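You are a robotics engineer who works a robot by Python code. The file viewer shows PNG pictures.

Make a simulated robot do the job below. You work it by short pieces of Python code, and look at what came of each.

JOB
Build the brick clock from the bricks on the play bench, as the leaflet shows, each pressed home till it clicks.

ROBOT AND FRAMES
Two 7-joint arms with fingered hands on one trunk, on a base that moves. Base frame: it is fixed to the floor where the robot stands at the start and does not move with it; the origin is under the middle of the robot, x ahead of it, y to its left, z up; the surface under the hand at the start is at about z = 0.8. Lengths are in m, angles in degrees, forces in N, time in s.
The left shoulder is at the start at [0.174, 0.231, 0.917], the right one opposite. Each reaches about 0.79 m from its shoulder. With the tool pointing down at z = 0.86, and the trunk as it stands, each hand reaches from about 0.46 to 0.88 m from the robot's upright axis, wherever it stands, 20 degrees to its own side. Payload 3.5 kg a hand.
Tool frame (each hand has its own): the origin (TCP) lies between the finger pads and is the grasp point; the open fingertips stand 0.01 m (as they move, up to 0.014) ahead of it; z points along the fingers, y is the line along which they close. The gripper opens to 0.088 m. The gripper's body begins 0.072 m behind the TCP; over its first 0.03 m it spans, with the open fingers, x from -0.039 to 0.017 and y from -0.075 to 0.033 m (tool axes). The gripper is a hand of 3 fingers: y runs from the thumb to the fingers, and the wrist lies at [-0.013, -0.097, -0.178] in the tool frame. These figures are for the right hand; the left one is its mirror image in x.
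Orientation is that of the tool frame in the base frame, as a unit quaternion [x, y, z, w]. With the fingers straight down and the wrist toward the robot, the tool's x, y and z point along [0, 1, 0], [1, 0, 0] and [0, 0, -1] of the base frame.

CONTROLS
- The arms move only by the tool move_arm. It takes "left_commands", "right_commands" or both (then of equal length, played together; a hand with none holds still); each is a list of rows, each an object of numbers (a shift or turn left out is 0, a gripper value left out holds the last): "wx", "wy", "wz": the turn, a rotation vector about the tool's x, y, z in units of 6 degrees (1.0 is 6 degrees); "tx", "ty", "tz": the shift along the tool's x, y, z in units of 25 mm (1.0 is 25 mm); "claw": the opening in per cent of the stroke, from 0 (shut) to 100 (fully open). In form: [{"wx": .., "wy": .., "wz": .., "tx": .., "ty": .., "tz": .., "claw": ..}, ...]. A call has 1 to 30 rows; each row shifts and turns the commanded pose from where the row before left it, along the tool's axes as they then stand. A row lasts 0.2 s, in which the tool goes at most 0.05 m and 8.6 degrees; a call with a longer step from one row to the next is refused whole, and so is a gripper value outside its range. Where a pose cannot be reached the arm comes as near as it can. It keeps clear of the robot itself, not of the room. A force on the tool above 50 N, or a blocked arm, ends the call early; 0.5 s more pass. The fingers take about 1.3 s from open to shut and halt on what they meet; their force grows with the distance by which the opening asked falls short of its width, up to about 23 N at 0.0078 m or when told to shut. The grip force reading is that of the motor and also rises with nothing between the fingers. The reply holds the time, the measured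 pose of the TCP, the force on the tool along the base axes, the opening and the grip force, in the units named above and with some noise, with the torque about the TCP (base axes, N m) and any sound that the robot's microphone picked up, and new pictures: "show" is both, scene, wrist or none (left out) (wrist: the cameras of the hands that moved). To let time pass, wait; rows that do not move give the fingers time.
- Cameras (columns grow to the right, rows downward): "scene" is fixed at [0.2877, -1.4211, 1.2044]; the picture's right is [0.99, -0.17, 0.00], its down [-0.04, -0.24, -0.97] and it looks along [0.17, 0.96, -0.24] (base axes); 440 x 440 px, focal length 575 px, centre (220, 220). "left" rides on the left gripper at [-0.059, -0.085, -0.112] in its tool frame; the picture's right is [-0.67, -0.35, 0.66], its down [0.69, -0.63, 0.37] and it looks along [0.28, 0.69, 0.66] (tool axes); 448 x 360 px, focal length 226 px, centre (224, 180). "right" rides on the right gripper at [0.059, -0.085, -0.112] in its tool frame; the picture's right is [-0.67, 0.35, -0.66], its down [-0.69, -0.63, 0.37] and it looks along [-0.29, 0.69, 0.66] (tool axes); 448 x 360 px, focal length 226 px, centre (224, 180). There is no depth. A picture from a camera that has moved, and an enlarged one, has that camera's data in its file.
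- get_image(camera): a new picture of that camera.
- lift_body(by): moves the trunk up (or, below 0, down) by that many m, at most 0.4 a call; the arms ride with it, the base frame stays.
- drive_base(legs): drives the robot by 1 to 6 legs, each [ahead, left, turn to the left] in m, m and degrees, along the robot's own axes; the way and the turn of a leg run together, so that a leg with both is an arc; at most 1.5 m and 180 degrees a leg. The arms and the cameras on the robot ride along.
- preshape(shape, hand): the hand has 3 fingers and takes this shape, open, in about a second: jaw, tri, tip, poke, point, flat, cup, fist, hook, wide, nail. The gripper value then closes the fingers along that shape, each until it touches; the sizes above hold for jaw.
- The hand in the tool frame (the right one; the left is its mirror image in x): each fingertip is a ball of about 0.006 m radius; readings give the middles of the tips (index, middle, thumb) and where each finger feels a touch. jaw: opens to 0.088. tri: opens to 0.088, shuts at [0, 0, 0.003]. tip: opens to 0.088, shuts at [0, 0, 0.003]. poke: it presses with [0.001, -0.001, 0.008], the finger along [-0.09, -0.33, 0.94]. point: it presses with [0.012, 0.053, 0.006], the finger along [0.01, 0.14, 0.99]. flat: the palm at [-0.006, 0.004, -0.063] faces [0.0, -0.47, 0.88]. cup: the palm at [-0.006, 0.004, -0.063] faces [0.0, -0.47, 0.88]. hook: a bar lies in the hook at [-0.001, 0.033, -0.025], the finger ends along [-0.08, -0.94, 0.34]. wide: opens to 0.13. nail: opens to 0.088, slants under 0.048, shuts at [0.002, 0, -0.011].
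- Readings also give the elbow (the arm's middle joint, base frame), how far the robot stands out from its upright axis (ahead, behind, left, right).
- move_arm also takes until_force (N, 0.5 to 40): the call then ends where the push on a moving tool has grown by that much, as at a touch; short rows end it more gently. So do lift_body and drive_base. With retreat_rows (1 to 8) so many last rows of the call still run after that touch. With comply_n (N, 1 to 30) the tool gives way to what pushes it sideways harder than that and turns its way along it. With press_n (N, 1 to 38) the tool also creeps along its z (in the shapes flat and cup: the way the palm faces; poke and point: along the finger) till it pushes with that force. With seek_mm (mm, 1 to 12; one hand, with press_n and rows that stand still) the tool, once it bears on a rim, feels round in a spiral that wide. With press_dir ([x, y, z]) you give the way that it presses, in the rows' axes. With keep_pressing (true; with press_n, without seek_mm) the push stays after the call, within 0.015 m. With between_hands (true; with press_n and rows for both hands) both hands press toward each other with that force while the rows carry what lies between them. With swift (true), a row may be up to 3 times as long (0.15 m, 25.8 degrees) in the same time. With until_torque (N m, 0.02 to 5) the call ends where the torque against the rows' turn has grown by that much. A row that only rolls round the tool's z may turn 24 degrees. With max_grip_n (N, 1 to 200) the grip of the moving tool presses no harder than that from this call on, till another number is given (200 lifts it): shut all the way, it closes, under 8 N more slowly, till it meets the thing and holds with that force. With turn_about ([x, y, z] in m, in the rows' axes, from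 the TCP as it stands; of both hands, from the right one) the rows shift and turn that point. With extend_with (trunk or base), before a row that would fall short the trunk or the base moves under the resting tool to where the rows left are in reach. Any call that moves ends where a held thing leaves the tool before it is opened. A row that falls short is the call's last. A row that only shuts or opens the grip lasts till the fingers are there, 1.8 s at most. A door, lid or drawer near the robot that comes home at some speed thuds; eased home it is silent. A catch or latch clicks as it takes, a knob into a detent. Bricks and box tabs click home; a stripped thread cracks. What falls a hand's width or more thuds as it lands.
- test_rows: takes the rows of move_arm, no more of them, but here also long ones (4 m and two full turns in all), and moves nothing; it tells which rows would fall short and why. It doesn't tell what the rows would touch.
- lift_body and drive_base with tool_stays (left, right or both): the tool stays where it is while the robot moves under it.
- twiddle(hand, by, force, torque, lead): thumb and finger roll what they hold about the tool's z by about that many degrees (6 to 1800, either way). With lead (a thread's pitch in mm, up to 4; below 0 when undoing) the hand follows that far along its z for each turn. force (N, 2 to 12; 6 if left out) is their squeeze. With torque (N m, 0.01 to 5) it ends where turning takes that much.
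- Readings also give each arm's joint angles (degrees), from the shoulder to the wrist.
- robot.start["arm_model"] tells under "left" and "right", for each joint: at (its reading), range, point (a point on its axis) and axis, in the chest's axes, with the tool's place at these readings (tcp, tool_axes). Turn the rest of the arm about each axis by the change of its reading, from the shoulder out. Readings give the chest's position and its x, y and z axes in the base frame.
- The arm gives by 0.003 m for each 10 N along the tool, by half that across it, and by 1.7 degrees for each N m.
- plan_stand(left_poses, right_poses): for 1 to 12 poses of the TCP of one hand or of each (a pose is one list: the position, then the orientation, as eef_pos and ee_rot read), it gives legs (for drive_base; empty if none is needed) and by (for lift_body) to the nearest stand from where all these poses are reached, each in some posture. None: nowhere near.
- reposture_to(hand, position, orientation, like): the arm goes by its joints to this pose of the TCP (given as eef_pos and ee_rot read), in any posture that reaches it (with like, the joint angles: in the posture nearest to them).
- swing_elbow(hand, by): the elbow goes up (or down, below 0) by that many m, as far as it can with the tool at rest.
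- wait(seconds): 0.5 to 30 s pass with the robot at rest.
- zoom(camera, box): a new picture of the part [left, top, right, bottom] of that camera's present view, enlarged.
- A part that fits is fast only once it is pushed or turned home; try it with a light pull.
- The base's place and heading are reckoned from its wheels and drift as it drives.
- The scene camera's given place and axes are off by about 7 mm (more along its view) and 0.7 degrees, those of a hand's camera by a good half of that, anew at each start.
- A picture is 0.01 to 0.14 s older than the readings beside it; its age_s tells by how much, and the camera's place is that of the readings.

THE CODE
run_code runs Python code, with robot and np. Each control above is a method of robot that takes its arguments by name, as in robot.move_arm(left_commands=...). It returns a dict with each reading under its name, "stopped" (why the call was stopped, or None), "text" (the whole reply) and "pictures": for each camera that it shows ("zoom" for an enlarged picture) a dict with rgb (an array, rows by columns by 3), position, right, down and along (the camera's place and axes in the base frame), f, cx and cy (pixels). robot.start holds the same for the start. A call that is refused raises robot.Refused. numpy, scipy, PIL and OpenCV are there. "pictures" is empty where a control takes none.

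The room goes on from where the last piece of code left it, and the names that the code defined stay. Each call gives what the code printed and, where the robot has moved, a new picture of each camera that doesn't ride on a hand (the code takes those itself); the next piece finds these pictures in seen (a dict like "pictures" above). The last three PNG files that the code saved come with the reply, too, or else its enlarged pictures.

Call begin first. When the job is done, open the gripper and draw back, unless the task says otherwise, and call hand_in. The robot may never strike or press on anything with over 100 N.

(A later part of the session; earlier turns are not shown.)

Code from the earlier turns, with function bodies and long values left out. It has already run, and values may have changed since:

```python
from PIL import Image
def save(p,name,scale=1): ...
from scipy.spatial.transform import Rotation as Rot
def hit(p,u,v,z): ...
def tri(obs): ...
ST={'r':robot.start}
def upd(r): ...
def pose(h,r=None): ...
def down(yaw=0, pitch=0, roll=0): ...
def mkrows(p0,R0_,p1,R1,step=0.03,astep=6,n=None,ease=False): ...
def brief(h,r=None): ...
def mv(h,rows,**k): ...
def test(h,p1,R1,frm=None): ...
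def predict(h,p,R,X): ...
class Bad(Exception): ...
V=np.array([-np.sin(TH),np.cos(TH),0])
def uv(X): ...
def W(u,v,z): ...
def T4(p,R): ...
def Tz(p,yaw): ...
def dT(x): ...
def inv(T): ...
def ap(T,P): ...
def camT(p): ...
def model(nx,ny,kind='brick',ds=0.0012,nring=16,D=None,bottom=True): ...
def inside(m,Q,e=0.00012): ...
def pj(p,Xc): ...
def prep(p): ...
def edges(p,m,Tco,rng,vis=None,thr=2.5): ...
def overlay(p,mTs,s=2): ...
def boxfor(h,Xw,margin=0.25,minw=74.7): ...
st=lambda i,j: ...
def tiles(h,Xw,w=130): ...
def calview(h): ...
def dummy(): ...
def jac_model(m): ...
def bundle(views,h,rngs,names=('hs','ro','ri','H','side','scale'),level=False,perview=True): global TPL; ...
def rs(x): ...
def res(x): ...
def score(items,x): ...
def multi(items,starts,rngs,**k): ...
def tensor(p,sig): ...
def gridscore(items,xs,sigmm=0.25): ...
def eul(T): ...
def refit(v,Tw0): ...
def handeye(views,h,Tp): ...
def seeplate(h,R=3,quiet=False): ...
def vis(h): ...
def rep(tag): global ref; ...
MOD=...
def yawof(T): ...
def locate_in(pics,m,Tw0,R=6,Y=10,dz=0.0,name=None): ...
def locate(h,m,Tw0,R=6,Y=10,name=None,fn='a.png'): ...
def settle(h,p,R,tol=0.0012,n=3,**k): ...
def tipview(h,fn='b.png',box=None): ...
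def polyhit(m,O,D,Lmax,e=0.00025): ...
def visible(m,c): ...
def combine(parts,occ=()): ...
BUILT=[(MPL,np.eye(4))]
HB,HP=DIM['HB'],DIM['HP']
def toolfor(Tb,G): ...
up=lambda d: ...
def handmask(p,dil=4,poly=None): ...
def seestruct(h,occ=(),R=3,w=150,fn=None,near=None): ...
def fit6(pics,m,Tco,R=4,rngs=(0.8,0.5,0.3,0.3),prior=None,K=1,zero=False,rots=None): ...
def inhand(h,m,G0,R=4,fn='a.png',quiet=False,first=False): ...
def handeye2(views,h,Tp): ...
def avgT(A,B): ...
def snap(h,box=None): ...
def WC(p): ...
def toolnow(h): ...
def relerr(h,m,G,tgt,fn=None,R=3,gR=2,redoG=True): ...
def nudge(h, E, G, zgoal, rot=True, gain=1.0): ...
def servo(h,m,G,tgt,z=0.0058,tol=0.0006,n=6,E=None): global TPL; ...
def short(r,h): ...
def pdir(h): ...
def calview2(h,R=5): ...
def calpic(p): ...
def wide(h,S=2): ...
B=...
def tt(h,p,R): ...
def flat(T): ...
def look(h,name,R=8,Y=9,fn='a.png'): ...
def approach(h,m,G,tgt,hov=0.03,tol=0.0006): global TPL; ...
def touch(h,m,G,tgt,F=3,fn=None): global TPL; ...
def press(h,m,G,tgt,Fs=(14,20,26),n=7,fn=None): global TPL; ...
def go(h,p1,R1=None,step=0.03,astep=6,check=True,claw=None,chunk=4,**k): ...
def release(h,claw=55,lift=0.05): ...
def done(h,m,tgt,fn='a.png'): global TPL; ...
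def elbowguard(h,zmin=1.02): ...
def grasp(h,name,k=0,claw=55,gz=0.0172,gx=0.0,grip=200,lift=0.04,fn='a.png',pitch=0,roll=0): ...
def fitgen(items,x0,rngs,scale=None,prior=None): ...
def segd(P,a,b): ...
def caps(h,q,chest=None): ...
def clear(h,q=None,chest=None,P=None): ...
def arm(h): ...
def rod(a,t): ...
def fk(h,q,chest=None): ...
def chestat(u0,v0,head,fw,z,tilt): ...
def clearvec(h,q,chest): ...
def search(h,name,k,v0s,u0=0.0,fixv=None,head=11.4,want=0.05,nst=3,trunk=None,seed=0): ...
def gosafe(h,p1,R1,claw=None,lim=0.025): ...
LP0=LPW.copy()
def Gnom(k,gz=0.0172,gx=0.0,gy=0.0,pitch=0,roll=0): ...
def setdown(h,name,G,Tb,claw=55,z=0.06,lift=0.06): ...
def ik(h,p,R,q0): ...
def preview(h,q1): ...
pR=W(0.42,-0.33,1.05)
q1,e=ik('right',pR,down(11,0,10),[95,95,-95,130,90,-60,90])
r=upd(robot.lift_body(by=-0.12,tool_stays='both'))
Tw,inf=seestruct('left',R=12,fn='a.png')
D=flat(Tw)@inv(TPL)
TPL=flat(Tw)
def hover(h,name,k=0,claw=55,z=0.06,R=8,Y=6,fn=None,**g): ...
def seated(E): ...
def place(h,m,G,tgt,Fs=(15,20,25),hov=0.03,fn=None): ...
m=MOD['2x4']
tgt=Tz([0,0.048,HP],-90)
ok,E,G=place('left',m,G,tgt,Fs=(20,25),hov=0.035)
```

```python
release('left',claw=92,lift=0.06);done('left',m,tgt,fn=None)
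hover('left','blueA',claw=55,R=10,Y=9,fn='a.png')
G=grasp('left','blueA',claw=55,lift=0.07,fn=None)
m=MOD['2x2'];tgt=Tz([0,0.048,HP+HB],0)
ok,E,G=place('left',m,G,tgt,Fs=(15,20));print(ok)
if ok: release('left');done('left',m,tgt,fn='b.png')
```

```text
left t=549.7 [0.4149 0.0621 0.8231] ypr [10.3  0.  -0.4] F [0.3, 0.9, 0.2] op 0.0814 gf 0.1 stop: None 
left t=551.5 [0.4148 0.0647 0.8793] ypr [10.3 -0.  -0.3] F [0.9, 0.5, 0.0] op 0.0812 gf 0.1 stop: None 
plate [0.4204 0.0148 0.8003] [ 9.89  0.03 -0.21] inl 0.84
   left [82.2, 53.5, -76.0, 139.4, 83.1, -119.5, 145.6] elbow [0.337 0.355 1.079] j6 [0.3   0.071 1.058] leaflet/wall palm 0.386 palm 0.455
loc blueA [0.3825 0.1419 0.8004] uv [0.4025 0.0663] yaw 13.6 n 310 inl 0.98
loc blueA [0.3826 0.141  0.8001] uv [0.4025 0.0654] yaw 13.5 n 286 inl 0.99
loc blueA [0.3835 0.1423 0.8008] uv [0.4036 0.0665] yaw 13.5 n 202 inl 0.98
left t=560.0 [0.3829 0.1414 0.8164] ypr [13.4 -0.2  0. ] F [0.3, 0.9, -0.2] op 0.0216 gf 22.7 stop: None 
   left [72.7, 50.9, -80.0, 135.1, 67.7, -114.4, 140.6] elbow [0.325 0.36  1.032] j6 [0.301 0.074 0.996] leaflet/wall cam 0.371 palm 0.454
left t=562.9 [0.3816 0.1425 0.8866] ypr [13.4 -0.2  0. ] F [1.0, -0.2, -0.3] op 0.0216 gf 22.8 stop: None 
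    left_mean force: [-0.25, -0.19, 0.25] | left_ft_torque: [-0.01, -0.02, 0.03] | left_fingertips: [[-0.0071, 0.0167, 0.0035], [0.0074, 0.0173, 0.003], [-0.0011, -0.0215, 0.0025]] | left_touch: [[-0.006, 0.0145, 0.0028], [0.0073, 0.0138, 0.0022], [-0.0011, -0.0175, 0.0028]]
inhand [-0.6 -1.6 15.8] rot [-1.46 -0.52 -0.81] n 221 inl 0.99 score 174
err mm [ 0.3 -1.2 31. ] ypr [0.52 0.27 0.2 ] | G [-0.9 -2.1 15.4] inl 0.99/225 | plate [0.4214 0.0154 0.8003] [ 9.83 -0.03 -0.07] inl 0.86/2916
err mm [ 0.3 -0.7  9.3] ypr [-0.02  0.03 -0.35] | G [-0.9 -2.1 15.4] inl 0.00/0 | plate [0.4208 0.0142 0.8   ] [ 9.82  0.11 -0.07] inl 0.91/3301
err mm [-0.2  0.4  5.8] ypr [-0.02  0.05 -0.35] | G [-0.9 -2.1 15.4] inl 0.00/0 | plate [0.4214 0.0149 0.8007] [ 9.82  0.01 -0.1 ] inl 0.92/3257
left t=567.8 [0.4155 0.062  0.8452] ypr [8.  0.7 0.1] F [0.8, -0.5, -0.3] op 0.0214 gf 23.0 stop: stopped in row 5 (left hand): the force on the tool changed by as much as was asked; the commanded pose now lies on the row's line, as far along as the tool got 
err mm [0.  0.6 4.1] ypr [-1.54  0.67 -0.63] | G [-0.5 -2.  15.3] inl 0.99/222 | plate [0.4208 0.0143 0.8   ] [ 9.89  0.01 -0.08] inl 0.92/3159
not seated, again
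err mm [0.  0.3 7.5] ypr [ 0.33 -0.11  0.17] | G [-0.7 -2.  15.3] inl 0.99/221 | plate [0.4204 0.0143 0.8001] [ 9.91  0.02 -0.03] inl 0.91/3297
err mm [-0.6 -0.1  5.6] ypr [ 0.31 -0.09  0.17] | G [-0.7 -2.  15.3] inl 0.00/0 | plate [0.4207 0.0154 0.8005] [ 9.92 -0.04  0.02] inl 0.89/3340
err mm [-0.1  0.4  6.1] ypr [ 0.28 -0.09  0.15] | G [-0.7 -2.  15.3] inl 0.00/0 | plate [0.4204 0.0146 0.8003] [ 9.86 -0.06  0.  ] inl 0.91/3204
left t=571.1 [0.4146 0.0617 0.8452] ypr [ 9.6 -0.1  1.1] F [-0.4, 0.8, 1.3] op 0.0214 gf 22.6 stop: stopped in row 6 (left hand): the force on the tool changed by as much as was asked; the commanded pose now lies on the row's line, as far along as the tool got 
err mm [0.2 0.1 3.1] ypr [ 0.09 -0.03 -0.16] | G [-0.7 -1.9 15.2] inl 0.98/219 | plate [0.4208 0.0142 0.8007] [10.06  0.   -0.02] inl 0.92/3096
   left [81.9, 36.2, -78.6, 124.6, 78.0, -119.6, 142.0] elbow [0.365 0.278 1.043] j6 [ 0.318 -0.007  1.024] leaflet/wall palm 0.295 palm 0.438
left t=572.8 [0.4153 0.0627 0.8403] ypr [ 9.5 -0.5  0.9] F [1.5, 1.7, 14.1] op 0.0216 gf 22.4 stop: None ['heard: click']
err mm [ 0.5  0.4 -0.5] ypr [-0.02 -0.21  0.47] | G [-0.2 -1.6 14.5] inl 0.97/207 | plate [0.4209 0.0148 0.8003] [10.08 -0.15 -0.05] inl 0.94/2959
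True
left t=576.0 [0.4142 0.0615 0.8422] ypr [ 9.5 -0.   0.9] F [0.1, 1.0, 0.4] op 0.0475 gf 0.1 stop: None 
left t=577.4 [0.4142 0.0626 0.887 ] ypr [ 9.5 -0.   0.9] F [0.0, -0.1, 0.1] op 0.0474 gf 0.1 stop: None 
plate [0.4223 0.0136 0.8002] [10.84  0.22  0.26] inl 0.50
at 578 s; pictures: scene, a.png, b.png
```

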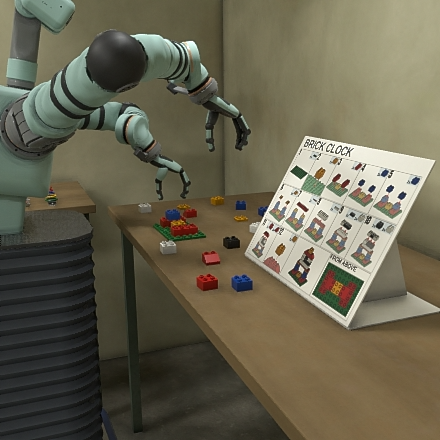

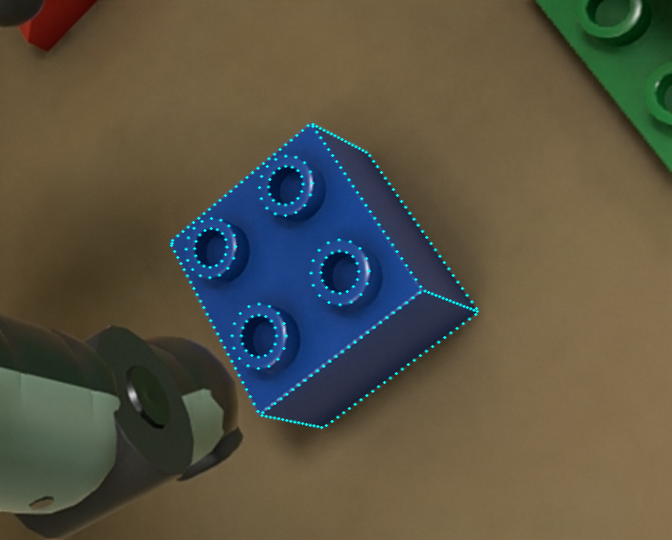

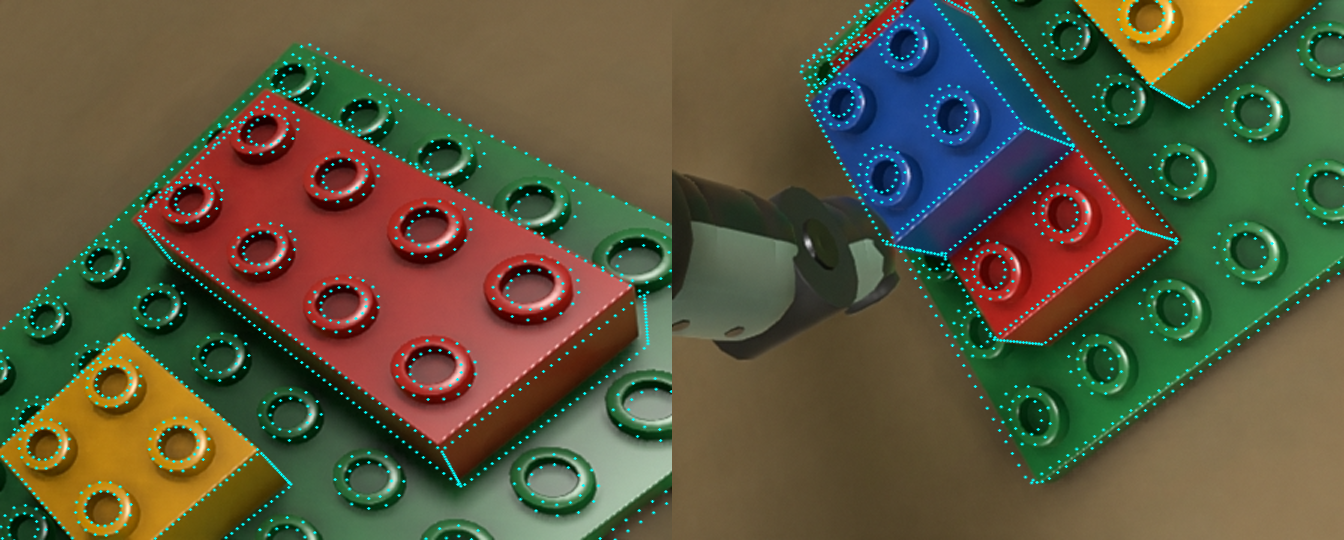

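```python
def seestruct(h,occ=(),R=3,w=150,fn=None,near=None):
    m=combine(BUILT,occ)
    ps=[handmask(p) for p in tiles(h,ap(TPL,m['P']),w=w)]
    ps=[p for p in ps if p['mask'].mean()>0.15]
    T,inf=fit6(ps,m,inv(WC(ps[0]))@TPL,R=R)
    if inf['inl']<0.8:
        T2,inf2=fit6(ps,m,inv(WC(ps[0]))@TPL,R=max(R,4.4),rots=[(0,0,a) for a in(-4,-3,-2,-1,0,1,2,3,4)],K=2,rngs=(1.2,0.8,0.5,0.3,0.3))
        if inf2['score']>inf['score']: T,inf=T2,inf2
    Tw=WC(ps[0])@T
    if fn:
        k=np.argsort([-len(e[0]) for e in inf['E']])[:2]
        Image.fromarray(np.hstack([overlay(ps[i],[(m,T)],1.5) for i in k])).save(fn)
    if inf['inl']<0.65: raise Bad('structure fit poor %.2f'%inf['inl'])
    return Tw,inf
Tw,inf=seestruct('left',fn='a.png');print(Tw[:3,3],eul(Tw),inf['inl']);TPL=flat(Tw)
```

```text
[0.4229 0.0137 0.7993] [11.84 -0.02 -0.18] 0.8403639371381307
at 578 s; pictures: a.png
```

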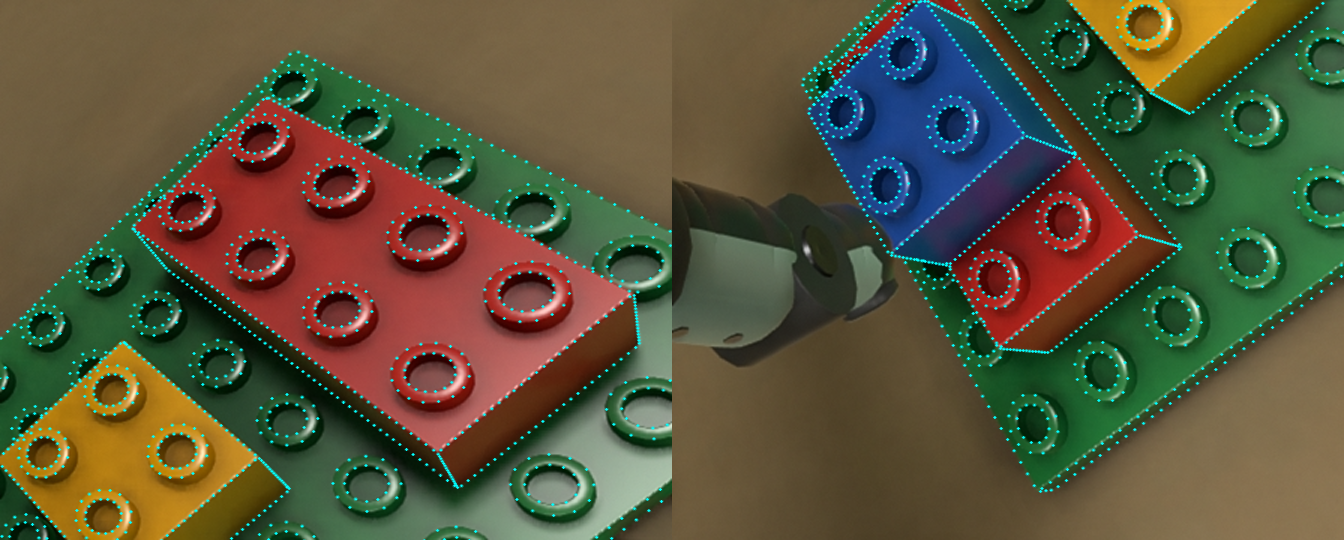

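```python
go('left',W(0.47,0.0,0.95),down(11));go('left',W(0.58,0.2,0.97),down(0));arm('left')
gosafe('right',W(0.42,-0.44,0.97),down(70),claw=55)
p,R=toolfor(B['blueD'][1],Gnom(1));gosafe('right',p+[0,0,0.06],R)
look('right','blueD',R=10,Y=9,fn='a.png');look('right','red22',R=10,Y=9,fn='b.png');look('right','slopeB',R=5,Y=6,fn='c.png')
```

```text
left [72.6, 67.9, -46.2, 103.6, 90.5, -86.3, 65.3] elbow [0.282 0.423 1.093] j6 [0.484 0.227 1.15 ] leaflet/wall cam 0.480 palm 0.276
   right [98.8, 114.6, -96.7, 108.5, 154.4, -64.5, -42.9] elbow [ 0.095 -0.562  1.202] j6 [ 0.375 -0.533  1.15 ] leaflet/wall fing 0.121 palm 0.450
Traceback (most recent call last):
  File "code91", line 4, in <module>
    p,R=toolfor(B['blueD'][1],Gnom(1));gosafe('right',p+[0,0,0.06],R)
                                       ~~~~~~^^^^^^^^^^^^^^^^^^^^^^^^
  File "code67", line 5, in gosafe
    if 'every row is in reach' not in t['text']: raise Bad('NOT REACHABLE '+t['text'])
                                                 ^^^^^^^^^^^^^^^^^^^^^^^^^^^^^^^^^^^^^
Bad: NOT REACHABLE right hand would fall short: row 2, 3, 4 (row 2: joint 5 at its end (1 is at the shoulder); short by 0.007 m and 2.0 degrees; another posture of the arm reaches the last pose; with extend_with the robot looks for a place from which the rows are in reach)
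right fingertips at the last pose, as now bent (base frame): [[0.488, -0.387, 0.874], [0.502, -0.384, 0.875], [0.505, -0.446, 0.875]]
at 590 s; pictures: scene
```

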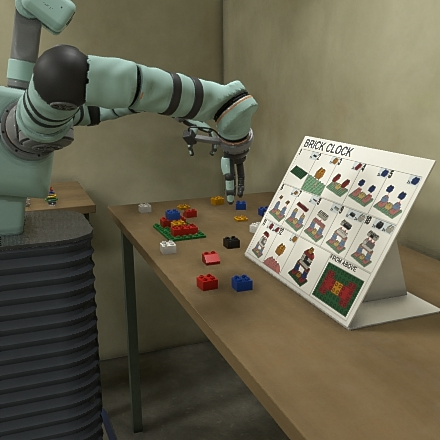

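```python
gosafe('right',W(0.39,-0.50,0.93),down(12),claw=50)
look('right','blueD',R=10,Y=9,fn='a.png');look('right','red22',R=10,Y=9,fn='b.png')
print(inv(B['blueD'][1])@B['red22'][1])
```

```text
right [84.0, 128.4, -93.0, 127.1, 94.1, -36.5, 33.8] elbow [ 0.028 -0.55   1.217] j6 [ 0.288 -0.513  1.111] leaflet/wall fing 0.114 palm 0.468
loc blueD [ 0.4986 -0.4195  0.8004] uv [ 0.4094 -0.5069] yaw 9.1 n 322 inl 0.98
loc red22 [ 0.4336 -0.4014  0.7997] uv [ 0.349  -0.4767] yaw 16.5 n 327 inl 0.70
[[ 0.9915 -0.1299  0.     -0.0613]
 [ 0.1299  0.9915  0.      0.0281]
 [ 0.      0.      1.      0.    ]
 [ 0.      0.      0.      1.    ]]
at 598 s; pictures: scene, a.png, b.png
```

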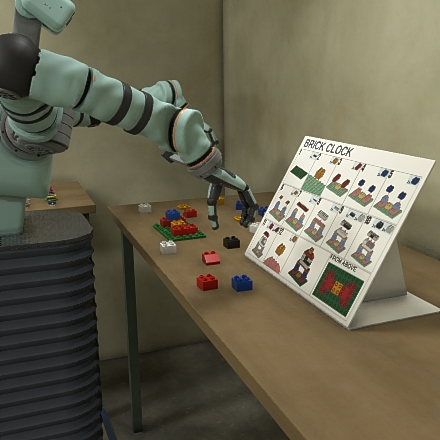

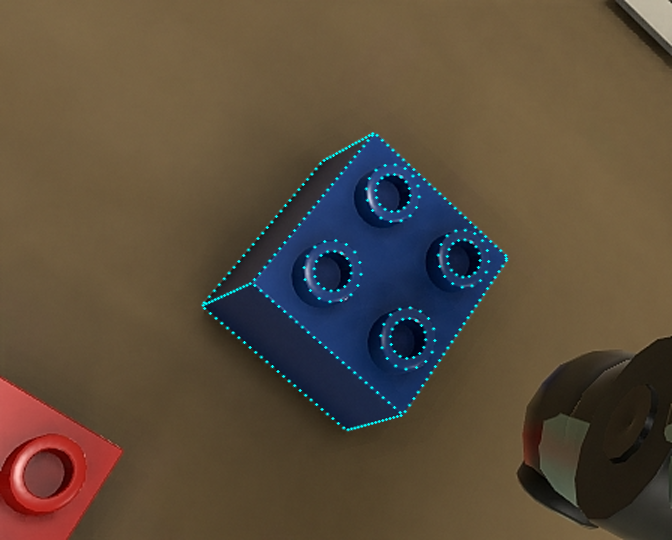

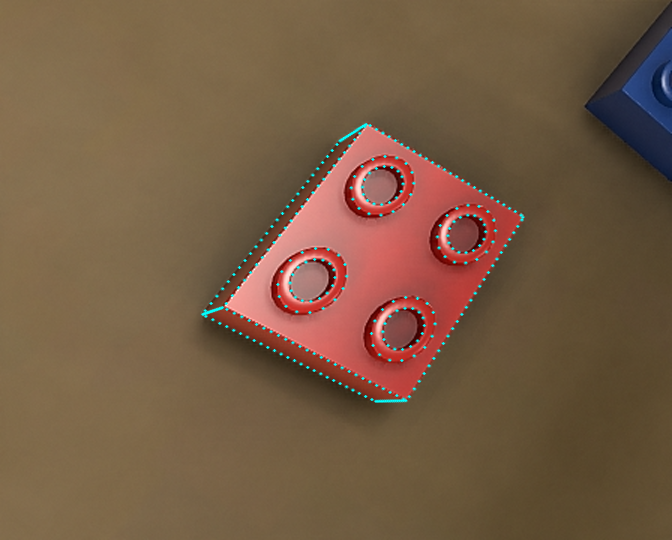

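```python
hover('right','blueD',claw=50,R=3,Y=3)
G=grasp('right','blueD',claw=50,lift=0.06,fn=None)
gosafe('right',W(0.43,-0.33,0.92),down(11))
m=MOD['2x2'];tgt=Tz([0,-0.048,HP+HB],0)
ok,E,G=place('right',m,G,tgt,Fs=(15,20),hov=0.04);print(ok)
if ok: release('right');done('right',m,tgt,fn='b.png')
```

```text
right [79.9, 119.7, -97.8, 122.2, 76.6, -28.9, 47.0] elbow [ 0.065 -0.561  1.207] j6 [ 0.309 -0.517  1.058] leaflet/wall fing 0.070 palm 0.447
loc blueD [ 0.4991 -0.4198  0.8009] uv [ 0.4098 -0.5073] yaw 9.0 n 333 inl 0.98
loc blueD [ 0.499  -0.4195  0.7998] uv [ 0.4098 -0.507 ] yaw 9.1 n 288 inl 0.94
loc blueD [ 0.4979 -0.4204  0.8006] uv [ 0.4086 -0.5077] yaw 9.1 n 226 inl 0.96
loc blueD [ 0.4987 -0.4197  0.8002] uv [ 0.4095 -0.5071] yaw 9.1 n 210 inl 0.98
right t=607.1 [ 0.4982 -0.4189  0.8169] ypr [ 9.2 -0.1 -0.2] F [0.1, -0.4, -0.9] op 0.0231 gf 22.8 stop: None 
   right [75.7, 112.5, -104.4, 119.1, 46.4, -21.6, 71.6] elbow [ 0.102 -0.564  1.188] j6 [ 0.307 -0.517  0.998] leaflet/wall fing 0.042 palm 0.448
right t=609.9 [ 0.4993 -0.4185  0.8763] ypr [ 8.9 -0.2  0.3] F [-0.3, -0.2, 0.7] op 0.0231 gf 22.9 stop: None 
    right_mean force: [-0.31, 0.28, -0.32] | right_ft_torque: [0.02, 0.02, -0.01] | right_fingertips: [[0.0033, 0.0177, 0.0027], [-0.0109, 0.0195, 0.0034], [-0.0003, -0.0201, 0.0017]] | right_touch: [[0.0034, 0.016, 0.0031], [-0.0092, 0.0151, 0.003], [0.0006, -0.0161, 0.0019]]
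inhand [-0.7 -0.3 16.6] rot [ 1.92 -0.1   0.15] n 212 inl 1.00 score 174
   right [85.2, 101.8, -82.3, 140.3, 72.6, -66.5, 93.0] elbow [ 0.165 -0.555  1.188] j6 [ 0.33  -0.342  1.097] leaflet/wall fing 0.073 palm 0.426
err mm [-1.2  0.1 43.1] ypr [2.93 0.28 0.24] | G [ 0.3 -0.6 16.8] inl 0.97/215 | plate [0.4228 0.0135 0.8001] [11.94 -0.11  0.23] inl 0.92/3343
err mm [0.2 1.5 8.9] ypr [ 0.12  0.13 -0.06] | G [ 0.3 -0.6 16.8] inl 0.00/0 | plate [0.4225 0.0138 0.8003] [11.85 -0.23  0.21] inl 0.92/3314
err mm [-0.1 -0.1  5.2] ypr [ 0.11  0.18 -0.05] | G [ 0.3 -0.6 16.8] inl 0.00/0 | plate [0.4234 0.013  0.7999] [11.84 -0.17  0.14] inl 0.94/3112
right t=623.9 [ 0.4335 -0.0348  0.8466] ypr [10.9 -0.4 -0.2] F [0.4, 1.1, 1.3] op 0.0232 gf 23.0 stop: stopped in row 5 (right hand): the force on the tool changed by as much as was asked; the commanded pose now lies on the row's line, as far along as the tool got 
err mm [ 0.1 -1.   4. ] ypr [-0.2  -0.24  0.82] | G [-0.1 -0.7 16.4] inl 0.99/210 | plate [0.4227 0.0127 0.8005] [11.84 -0.16  0.16] inl 0.94/3057
not seated, again
err mm [0.1 0.8 8.5] ypr [-1.33  0.15 -0.29] | G [ 0.2 -0.7 16.5] inl 0.99/209 | plate [0.4228 0.0128 0.8003] [11.89 -0.19  0.15] inl 0.93/3274
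err mm [-0.2 -0.5  5.5] ypr [ 0.24 -0.27 -0.18] | G [ 0.2 -0.7 16.5] inl 0.00/0 | plate [0.4226 0.0129 0.8001] [11.88 -0.13  0.1 ] inl 0.94/3111
err mm [0.9 0.  5.9] ypr [ 0.32 -0.23 -0.21] | G [ 0.2 -0.7 16.5] inl 0.00/0 | plate [0.4229 0.0135 0.8009] [11.83 -0.15  0.16] inl 0.94/3142
err mm [-0.2  0.2  5.5] ypr [ 0.3  -0.26 -0.22] | G [ 0.2 -0.7 16.5] inl 0.00/0 | plate [0.4236 0.0136 0.8006] [11.83 -0.13  0.18] inl 0.94/3123
right t=628.0 [ 0.4333 -0.0328  0.8449] ypr [12.7 -0.6 -0.6] F [-0.1, 0.1, 0.3] op 0.0232 gf 23.2 stop: stopped in row 5 (right hand): the force on the tool changed by as much as was asked; the commanded pose now lies on the row's line, as far along as the tool got 
err mm [0.1 0.  3.1] ypr [ 0.19 -0.29 -0.37] | G [ 0.2 -0.7 16.5] inl 1.00/210 | plate [0.4228 0.0142 0.8001] [11.95 -0.17  0.19] inl 0.95/3022
   right [90.7, 49.7, -91.1, 132.9, 71.7, -104.0, 141.8] elbow [ 0.358 -0.402  1.107] j6 [ 0.317 -0.129  1.024] leaflet/wall upper 0.201 palm 0.438
right t=629.6 [ 0.4342 -0.033   0.842 ] ypr [12.7 -0.9 -0.6] F [-0.1, -1.1, 13.9] op 0.0236 gf 23.2 stop: None ['heard: click']
err mm [ 0.3 -0.2 -0.3] ypr [ 0.3  -0.24 -0.17] | G [-0.1 -0.7 15.4] inl 0.98/198 | plate [0.4236 0.0139 0.8012] [11.89 -0.2   0.13] inl 0.95/2903
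True
right t=633.0 [ 0.4333 -0.0327  0.8422] ypr [12.7 -0.7 -0.6] F [0.0, -0.4, 0.0] op 0.0476 gf 0.0 stop: None 
right t=634.4 [ 0.4342 -0.034   0.8897] ypr [12.7 -0.7 -0.6] F [0.1, -0.7, 0.1] op 0.0472 gf 0.0 stop: None 
plate [0.4227 0.0132 0.8005] [11.71 -0.14  0.18] inl 0.90
at 635 s; pictures: scene, b.png
```

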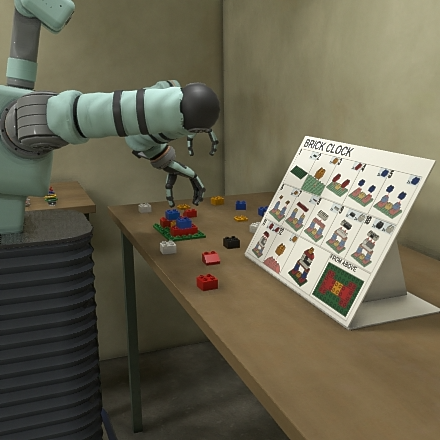

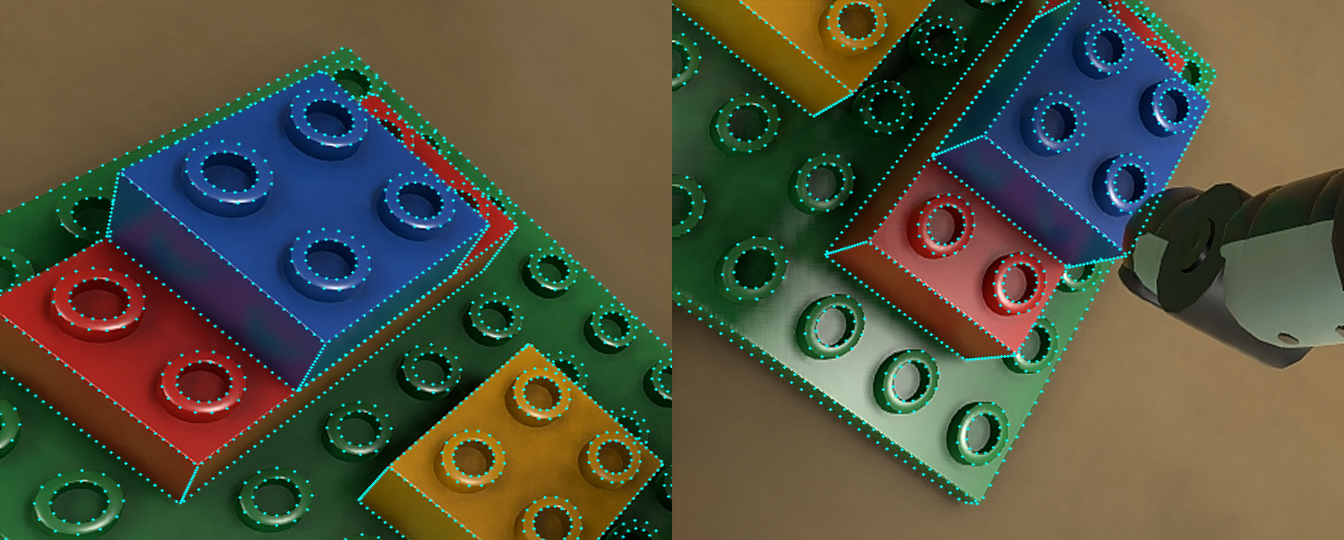

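```python
def parkR(): gosafe('right',W(0.45,-0.20,0.99),down(11));gosafe('right',W(0.45,-0.36,1.0),down(11))
parkR()
hover('left','blueB',claw=55,R=8,Y=9,fn='a.png')
G=grasp('left','blueB',claw=55,lift=0.09,fn=None)
m=MOD['2x2'];tgt=Tz([0,0.048,HP+2*HB],0)
ok,E,G=place('left',m,G,tgt,Fs=(15,20),hov=0.035);print(ok)
if ok: release('left');done('left',m,tgt,fn=None)
```

```text
right [101.7, 76.4, -76.8, 135.9, 94.3, -94.5, 116.1] elbow [ 0.278 -0.487  1.2  ] j6 [ 0.348 -0.213  1.168] leaflet/wall fing 0.149 palm 0.407
   right [89.6, 108.0, -72.6, 132.8, 94.9, -68.7, 75.1] elbow [ 0.13  -0.555  1.206] j6 [ 0.346 -0.374  1.179] leaflet/wall fing 0.097 palm 0.409
   left [73.5, 41.8, -48.5, 71.3, 80.2, -71.7, 36.0] elbow [0.343 0.32  1.031] j6 [0.584 0.165 1.057] leaflet/wall cam 0.399 palm 0.187
loc blueB [0.6387 0.2404 0.801 ] uv [0.6729 0.1141] yaw -12.6 n 321 inl 0.98
loc blueB [0.6394 0.2397 0.8002] uv [0.6734 0.1133] yaw -12.7 n 299 inl 0.99
loc blueB [0.6403 0.2401 0.8008] uv [0.6743 0.1135] yaw -12.7 n 222 inl 0.99
loc blueB [0.6396 0.2403 0.8   ] uv [0.6737 0.1138] yaw -12.8 n 214 inl 0.99
left t=653.7 [0.6397 0.24   0.8172] ypr [-12.5   0.1   0.3] F [-0.5, -0.4, 0.5] op 0.0226 gf 23.0 stop: None 
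   left [69.3, 38.4, -49.7, 67.3, 74.0, -64.5, 32.9] elbow [0.34  0.309 1.004] j6 [0.585 0.163 0.999] leaflet/wall cam 0.395 palm 0.186
left t=657.4 [0.6399 0.2407 0.9063] ypr [-12.5   0.1   0.3] F [-0.5, -0.6, -0.8] op 0.022 gf 22.9 stop: None 
    left_mean force: [0.02, 0.0, -0.19] | left_ft_torque: [-0.01, 0.03, 0.0] | left_fingertips: [[-0.0046, 0.0175, 0.0029], [0.0089, 0.0179, 0.0034], [-0.0008, -0.0193, 0.0015]] | left_touch: [[-0.0032, 0.0149, 0.0036], [0.0085, 0.0142, 0.0038], [-0.0002, -0.0172, 0.0028]]
inhand [ 0.2 -0.9 17.1] rot [-2.11  0.4   0.14] n 228 inl 1.00 score 178
err mm [-1.2  1.4 35.6] ypr [-0.27  0.07 -0.04] | G [ 0.5 -1.4 16.9] inl 0.99/226 | plate [0.4219 0.014  0.8008] [11.61  0.08 -0.06] inl 0.82/3948
err mm [ 0.2 -1.5 10. ] ypr [0.22 0.23 0.11] | G [ 0.5 -1.4 16.9] inl 0.00/0 | plate [0.4219 0.0142 0.8006] [11.58 -0.03 -0.12] inl 0.87/3089
err mm [-0.4 -0.   6.3] ypr [0.2  0.2  0.06] | G [ 0.5 -1.4 16.9] inl 0.00/0 | plate [0.4218 0.0146 0.8004] [11.65  0.02 -0.12] inl 0.89/3006
left t=664.6 [0.414  0.0615 0.8657] ypr [ 9.7 -0.3 -0.7] F [0.2, 0.6, 1.2] op 0.0219 gf 22.9 stop: stopped in row 5 (left hand): the force on the tool changed by as much as was asked; the commanded pose now lies on the row's line, as far along as the tool got 
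err mm [-0.4  0.4  3.9] ypr [-3.69  0.17 -1.04] | G [ 0.1 -1.7 16.6] inl 0.99/234 | plate [0.422  0.0141 0.8004] [11.55  0.03 -0.06] inl 0.89/2931
not seated, again
err mm [-0.6 -0.4  7.3] ypr [ 1.29 -0.32  0.66] | G [-0.4 -1.8 16.7] inl 0.98/237 | plate [0.4223 0.0141 0.7997] [11.78 -0.03 -0.04] inl 0.87/3000
err mm [ 0.5 -0.7  6. ] ypr [ 0.28  0.13 -0.2 ] | G [-0.4 -1.8 16.7] inl 0.00/0 | plate [0.4222 0.0146 0.8003] [11.65 -0.11 -0.14] inl 0.88/2950
err mm [-0.4  0.1  5.9] ypr [ 0.32  0.09 -0.24] | G [-0.4 -1.8 16.7] inl 0.00/0 | plate [0.4223 0.0139 0.7996] [11.64 -0.09 -0.13] inl 0.89/2912
left t=668.3 [0.4139 0.0616 0.8649] ypr [12.3 -0.3 -0.4] F [0.4, 0.5, 1.6] op 0.0217 gf 23.3 stop: stopped in row 6 (left hand): the force on the tool changed by as much as was asked; the commanded pose now lies on the row's line, as far along as the tool got 
err mm [0.2 0.1 3.1] ypr [ 0.14 -0.11 -0.26] | G [-1.2 -1.8 16.6] inl 0.99/235 | plate [0.4243 0.0136 0.8002] [14.2  -0.07 -0.13] inl 0.89/2915
   left [78.9, 35.2, -72.0, 125.4, 83.2, -127.7, 145.5] elbow [0.361 0.281 1.035] j6 [ 0.317 -0.007  1.045] leaflet/wall palm 0.300 palm 0.438
left t=670.0 [0.4134 0.0618 0.861 ] ypr [12.3 -0.4 -0.4] F [1.0, -2.0, 14.3] op 0.0219 gf 23.0 stop: None ['heard: click']
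err mm [ 0.7  0.3 -0.6] ypr [ 0.2  -0.4   0.26] | G [-0.2 -1.3 15.9] inl 0.97/209 | plate [0.424  0.0134 0.8004] [14.17 -0.08 -0.13] inl 0.90/2810
True
left t=673.5 [0.4162 0.0609 0.8604] ypr [12.3 -0.2 -0.5] F [0.7, 0.9, -0.5] op 0.0483 gf 0.0 stop: None 
left t=675.0 [0.4158 0.061  0.9095] ypr [12.3 -0.2 -0.5] F [0.5, -0.2, -0.3] op 0.0484 gf 0.1 stop: None 
plate [0.4251 0.0142 0.8007] [14.2   0.   -0.13] inl 0.81
at 675 s; pictures: scene, a.png
```

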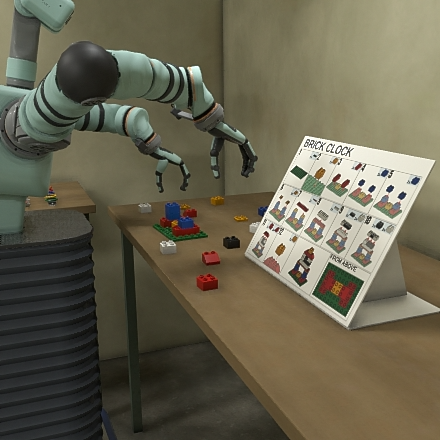

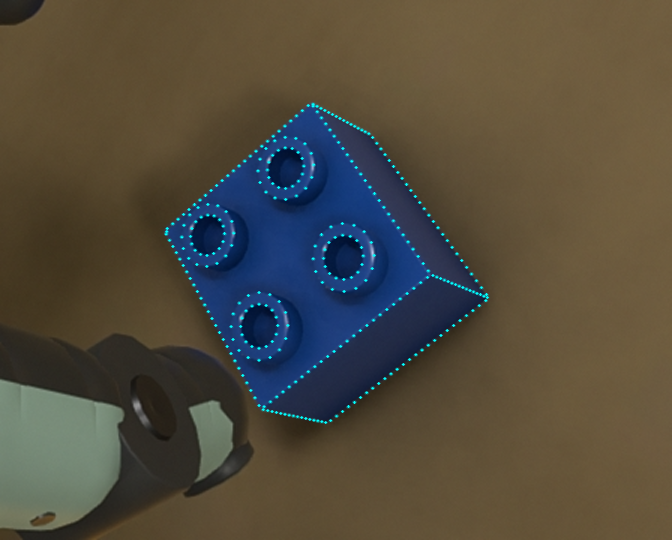

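```python
upd(robot.swing_elbow(hand='left',by=0.08));arm('left')
go('left',W(0.55,0.0,0.93),down(11))
hover('left','blueC',claw=55,R=5,Y=6,fn=None)
G=grasp('left','blueC',claw=55,lift=0.10,fn=None)
m=MOD['2x2'];tgt=Tz([0,-0.048,HP+2*HB],0)
go('left',W(0.52,-0.10,0.92),down(13));arm('left')
ok,E,G=place('left',m,G,tgt,Fs=(15,20),hov=0.035);print(ok)
if ok: release('left');done('left',m,tgt,fn='a.png')
```

```text
left [101.0, 40.4, -84.8, 127.2, 89.3, -110.6, 148.1] elbow [0.376 0.267 1.148] j6 [ 0.317 -0.01   1.088] leaflet/wall fing 0.304 palm 0.437
   left [91.9, 25.1, -72.0, 52.1, 75.6, -70.8, 71.8] elbow [0.382 0.207 1.083] j6 [0.603 0.025 1.061] leaflet/wall cam 0.257 palm 0.153
loc blueC [0.6923 0.1455 0.8001] uv [0.7073 0.0107] yaw 9.8 n 315 inl 0.99
loc blueC [0.6918 0.1447 0.7998] uv [0.7067 0.0101] yaw 9.7 n 282 inl 0.98
loc blueC [0.6915 0.145  0.8007] uv [0.7064 0.0104] yaw 9.8 n 221 inl 0.94
left t=687.7 [0.6907 0.1457 0.8193] ypr [ 9.8  0.1 -0.2] F [0.1, -0.2, 0.0] op 0.0214 gf 22.9 stop: None 
   left [87.2, 20.4, -72.9, 44.7, 70.5, -63.0, 68.5] elbow [0.373 0.194 1.052] j6 [0.606 0.026 1.001] leaflet/wall cam 0.260 palm 0.150
left t=691.9 [0.6911 0.1444 0.921 ] ypr [ 9.8  0.1 -0.2] F [-0.6, -0.2, -0.2] op 0.0209 gf 22.8 stop: None 
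    left_mean force: [0.06, 0.16, -0.05] | left_ft_torque: [-0.01, 0.0, 0.01] | left_fingertips: [[-0.0057, 0.0167, 0.003], [0.0094, 0.0171, 0.0046], [-0.0009, -0.0209, 0.0023]] | left_touch: [[-0.0055, 0.0139, 0.0027], [0.0095, 0.0134, 0.0028], [-0.0004, -0.0178, 0.0012]]
inhand [-1.8 -1.5 18. ] rot [-2.3   0.49  0.01] n 235 inl 0.98 score 186
   left [101.8, 25.7, -79.8, 94.3, 87.2, -102.9, 126.9] elbow [0.385 0.193 1.13 ] j6 [ 0.417 -0.092  1.1  ] leaflet/wall palm 0.205 palm 0.338
err mm [ 0.3  0.2 35.3] ypr [ 0.83 -0.59  0.09] | G [-2.2 -2.2 17.5] inl 0.98/245 | plate [0.4253 0.0147 0.8005] [14.07 -0.09 -0.17] inl 0.75/3597
err mm [-0.2  0.  10.6] ypr [ 0.31  0.08 -0.09] | G [-2.2 -2.2 17.5] inl 0.00/0 | plate [0.4252 0.015  0.8001] [14.12 -0.03 -0.18] inl 0.77/2626
err mm [-1.   0.2  5.8] ypr [ 0.33  0.12 -0.11] | G [-2.2 -2.2 17.5] inl 0.00/0 | plate [0.4249 0.014  0.8003] [14.08  0.05 -0.06] inl 0.79/2417
err mm [ 0.5 -0.   6.2] ypr [ 0.33  0.15 -0.13] | G [-2.2 -2.2 17.5] inl 0.00/0 | plate [0.4245 0.0137 0.7992] [14.15  0.05 -0.13] inl 0.78/2417
left t=700.5 [ 0.4409 -0.0292  0.867 ] ypr [11.1  0.7 -0.8] F [-0.2, 0.0, 0.3] op 0.0214 gf 22.7 stop: stopped in row 5 (left hand): the force on the tool changed by as much as was asked; the commanded pose now lies on the row's line, as far along as the tool got 
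err mm [1.5 1.  4.1] ypr [-0.26  0.01 -0.02] | G [-1.4 -2.2 17.5] inl 0.99/238 | plate [0.4251 0.0143 0.8004] [14.12 -0.   -0.18] inl 0.77/2449
not seated, again
err mm [-0.7  0.2  7.8] ypr [-0.3  -0.1  -0.12] | G [-1.4 -2.2 17.5] inl 0.98/238 | plate [0.4255 0.0146 0.7995] [14.16 -0.   -0.1 ] inl 0.80/2468
err mm [-0.6 -0.3  5.1] ypr [-0.24 -0.01 -0.1 ] | G [-1.4 -2.2 17.5] inl 0.00/0 | plate [0.4246 0.0134 0.8002] [14.26  0.05 -0.1 ] inl 0.79/2414
err mm [0.2 0.3 5.7] ypr [-0.24 -0.03 -0.1 ] | G [-1.4 -2.2 17.5] inl 0.00/0 | plate [0.4253 0.0143 0.8006] [14.09  0.03 -0.12] inl 0.78/2483
left t=703.5 [ 0.4395 -0.0296  0.866 ] ypr [11.3  0.7 -0.8] F [0.2, 0.3, -1.1] op 0.0214 gf 23.2 stop: stopped in row 5 (left hand): the force on the tool changed by as much as was asked; the commanded pose now lies on the row's line, as far along as the tool got 
err mm [0.1 0.1 3.3] ypr [ 0.15  0.11 -0.65] | G [-1.6 -2.2 17.5] inl 0.98/237 | plate [0.426  0.0146 0.8002] [14.23 -0.05 -0.12] inl 0.79/2362
   left [100.9, 21.8, -87.3, 108.8, 85.6, -107.4, 146.9] elbow [0.386 0.175 1.115] j6 [ 0.327 -0.099  1.047] leaflet/wall fing 0.207 palm 0.430
left t=705.1 [ 0.4401 -0.0312  0.8613] ypr [11.3  0.4 -0.9] F [-2.1, -0.2, 14.6] op 0.0211 gf 22.8 stop: None ['heard: click']
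err mm [-0.2 -0.1  0.3] ypr [-0.07  0.33 -0.04] | G [-0.7 -2.7 16. ] inl 0.98/220 | plate [0.4264 0.0147 0.8   ] [13.5  -0.01 -0.1 ] inl 0.79/2276
True
left t=708.0 [ 0.4405 -0.0314  0.8617] ypr [11.1  0.4 -0.9] F [0.0, -0.7, -0.5] op 0.0482 gf 0.1 stop: None 
left t=709.4 [ 0.441  -0.0312  0.9102] ypr [11.1  0.6 -0.9] F [-0.5, -0.3, 0.6] op 0.0481 gf 0.1 stop: None 
plate [0.4279 0.0141 0.8004] [12.53 -0.09 -0.2 ] inl 0.77
at 710 s; pictures: scene, a.png
```

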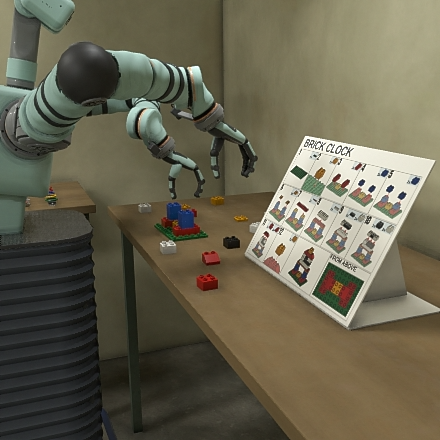

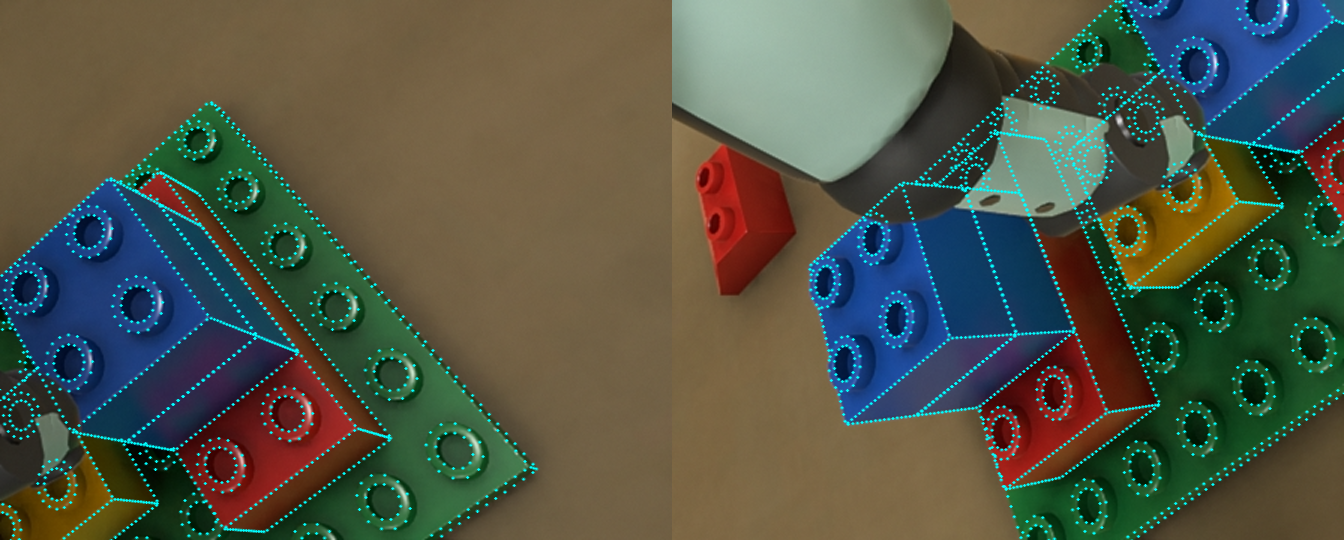

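```python
go('left',W(0.52,-0.06,0.925),down(11))
hover('left','ypA',claw=52,R=5,Y=6,z=0.04)
h='left';name='ypA';m=MOD['p2x2']
G0=Gnom(0,0.0105,pitch=-1.0)
p,R=toolfor(B[name][1],G0);go(h,p+[0,0,0.005],R,step=0.008)
T,inf=look(h,name,R=2,Y=2,fn=None);d=(inv(toolnow(h))@T)[:3,3]-G0[:3,3];print(d)
mv(h,[dict(tx=float(d[0]/.025),ty=float(d[1]/.025)),{}])
r=mv(h,[{}]*8,press_n=4);short(r,h)
T,inf=look(h,name,R=2,Y=2,fn='a.png');print((inv(toolnow(h))@T)[:3,3])
```

```text
left [90.1, 32.4, -78.0, 80.2, 72.2, -79.8, 95.8] elbow [0.376 0.245 1.083] j6 [ 0.519 -0.001  1.037] leaflet/wall cam 0.235 palm 0.237
loc ypA [0.6093 0.1001 0.8003] uv [ 0.6172 -0.018 ] yaw 8.6 n 283 inl 0.91
loc ypA [0.6093 0.0997 0.8001] uv [ 0.6171 -0.0184] yaw 8.5 n 251 inl 0.93
[-0.0005  0.0003  0.0051]
left t=718.5 [0.6084 0.1015 0.8105] ypr [ 8.4 -1.1  0.4] F [0.9, 0.9, 5.2] op 0.0456 gf 0.0 stop: None 
    left_mean force: [0.15, 0.09, 1.92] | left_ft_torque: [-0.04, 0.11, -0.02] | left_fingertips: [[-0.005, 0.0293, 0.0028], [0.0089, 0.0284, 0.0036], [0.0001, -0.0285, 0.0029]] | left_touch: [-, -, [-0.0031, -0.0327, 0.0091]]
loc ypA [0.6091 0.1014 0.8003] uv [ 0.6173 -0.0167] yaw 8.6 n 228 inl 0.90
[-0.0005  0.0008  0.0098]
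at 719 s; pictures: scene, a.png
```

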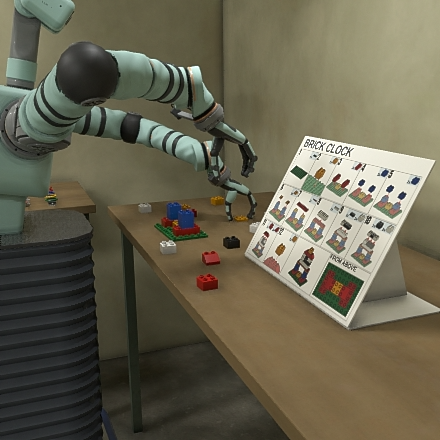

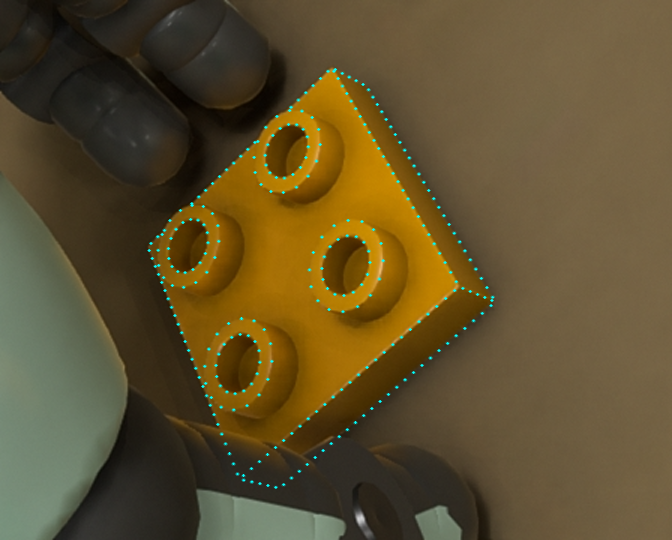

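```python
r=mv(h,[dict(wx=1.6/6)]+[{}]*4,press_n=4);short(r,h)
r=mv(h,[dict(claw=0),{},{}],press_n=4,max_grip_n=12);short(r,h)
r=mv(h,[dict(tz=-0.12)]*3);upd(robot.wait(seconds=0.5));short(ST['r'],h)
G,inf=inhand(h,m,Gnom(0,0.0098),first=True)
```

```text
left t=720.4 [0.6089 0.1017 0.81  ] ypr [8.4 0.1 0.2] F [-0.6, 1.4, 4.3] op 0.0459 gf 0.2 stop: None 
    left_mean force: [-0.22, 0.7, 3.7] | left_ft_torque: [0.05, -0.15, 0.04] | left_fingertips: [[-0.005, 0.0293, 0.0028], [0.0089, 0.0284, 0.0036], [-0.0004, -0.0303, 0.0035]] | left_touch: [[-0.0077, 0.0305, 0.0106], [0.0076, 0.0275, 0.01], -]
left t=721.7 [0.6085 0.1013 0.8104] ypr [8.3 0.3 0.2] F [-0.3, 0.0, 3.6] op 0.0246 gf 12.7 stop: None 
    left_mean force: [0.07, 0.0, 4.04] | left_ft_torque: [-0.05, 0.07, 0.02] | left_fingertips: [[-0.0057, 0.0169, 0.0039], [0.009, 0.018, 0.0025], [-0.0001, -0.0236, 0.0031]] | left_touch: [[-0.0054, 0.0134, 0.0062], [0.0095, 0.0128, 0.0041], [-0.0018, -0.0209, 0.0057]]
left t=723.3 [0.6091 0.1009 0.8167] ypr [8.3 0.3 0.2] F [-0.1, 0.5, 0.7] op 0.0197 gf 12.7 stop: None 
    left_mean force: [0.12, -0.41, 0.12] | left_ft_torque: [0.02, 0.03, -0.02] | left_fingertips: [[-0.0047, 0.0123, 0.0033], [0.0088, 0.0163, 0.0028], [0.0001, -0.0164, 0.002]] | left_touch: [[-0.0038, 0.0122, 0.0085], [0.0108, 0.0129, 0.0084], [0.0034, -0.0169, 0.0078]]
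inhand [ 0.5 -2.6 13.5] rot [2.1  0.22 0.71] n 181 inl 0.97 score 147
at 723 s; pictures: scene, a.png
```

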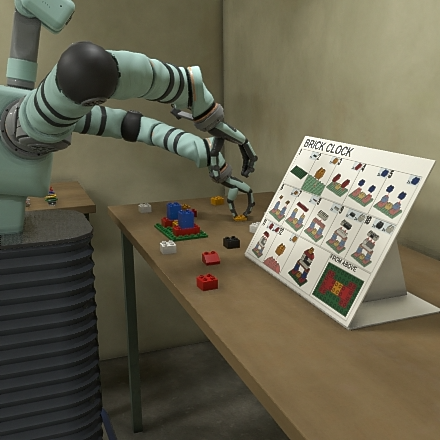

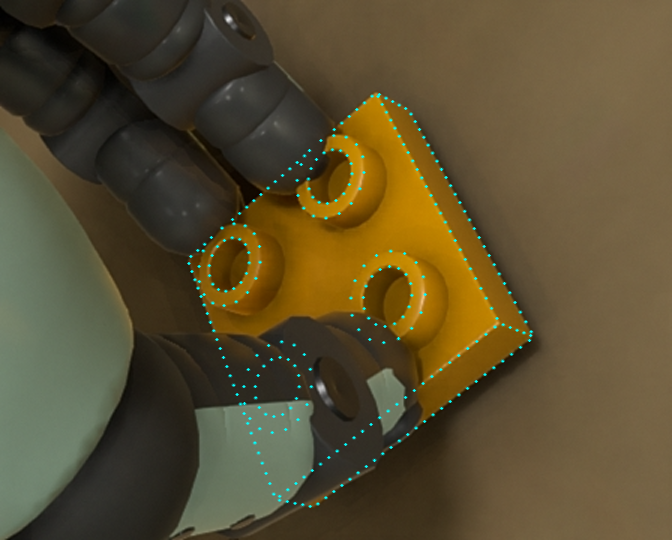

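```python
r=mv(h,[dict(tz=0.04)]*4,until_force=2);brief(h)
mv(h,[dict(claw=55)]);mv(h,[dict(tz=-0.3)]*4);look(h,name,R=5,Y=6,fn=None)
r=upd(robot.preshape(shape='nail',hand='left'));short(r,h)
r=mv(h,[dict(claw=48)]);short(r,h)
save(snap(h,[170,150,320,300]),'a.png',1.5)
```

```text
left t=724.7 [0.609  0.1013 0.8143] ypr [8.3 0.3 0.2] F [-0.1, -0.4, 0.0] op 0.0197 gf 12.0 stop: stopped in row 4 (left hand): the force on the tool changed by as much as was asked; the commanded pose now lies on the row's line, as far along as the tool got 
loc ypA [0.6119 0.1014 0.7992] uv [ 0.6201 -0.0172] yaw 9.2 n 270 inl 0.91
left t=728.4 [0.6091 0.1004 0.8435] ypr [8.3 0.3 0.2] F [0.1, -0.8, 0.0] op 0.0833 gf 0.1 stop: None 
    left_ft_torque: [-0.02, -0.01, 0.01] | left_fingertips: [[0.0004, 0.048, 0.0016], [0.0082, -0.0032, -0.0358], [-0.0005, -0.0496, 0.0024]]
left t=730.1 [0.6091 0.1004 0.8435] ypr [8.3 0.3 0.2] F [0.4, -0.2, -0.4] op 0.0439 gf 0.0 stop: None 
    left_mean force: [-0.12, 0.02, -0.13] | left_ft_torque: [0.01, 0.01, -0.01] | left_fingertips: [[-0.0004, 0.0273, -0.0111], [0.007, -0.0024, -0.0402], [0.0011, -0.0294, -0.0106]]
at 730 s; pictures: scene, a.png
```

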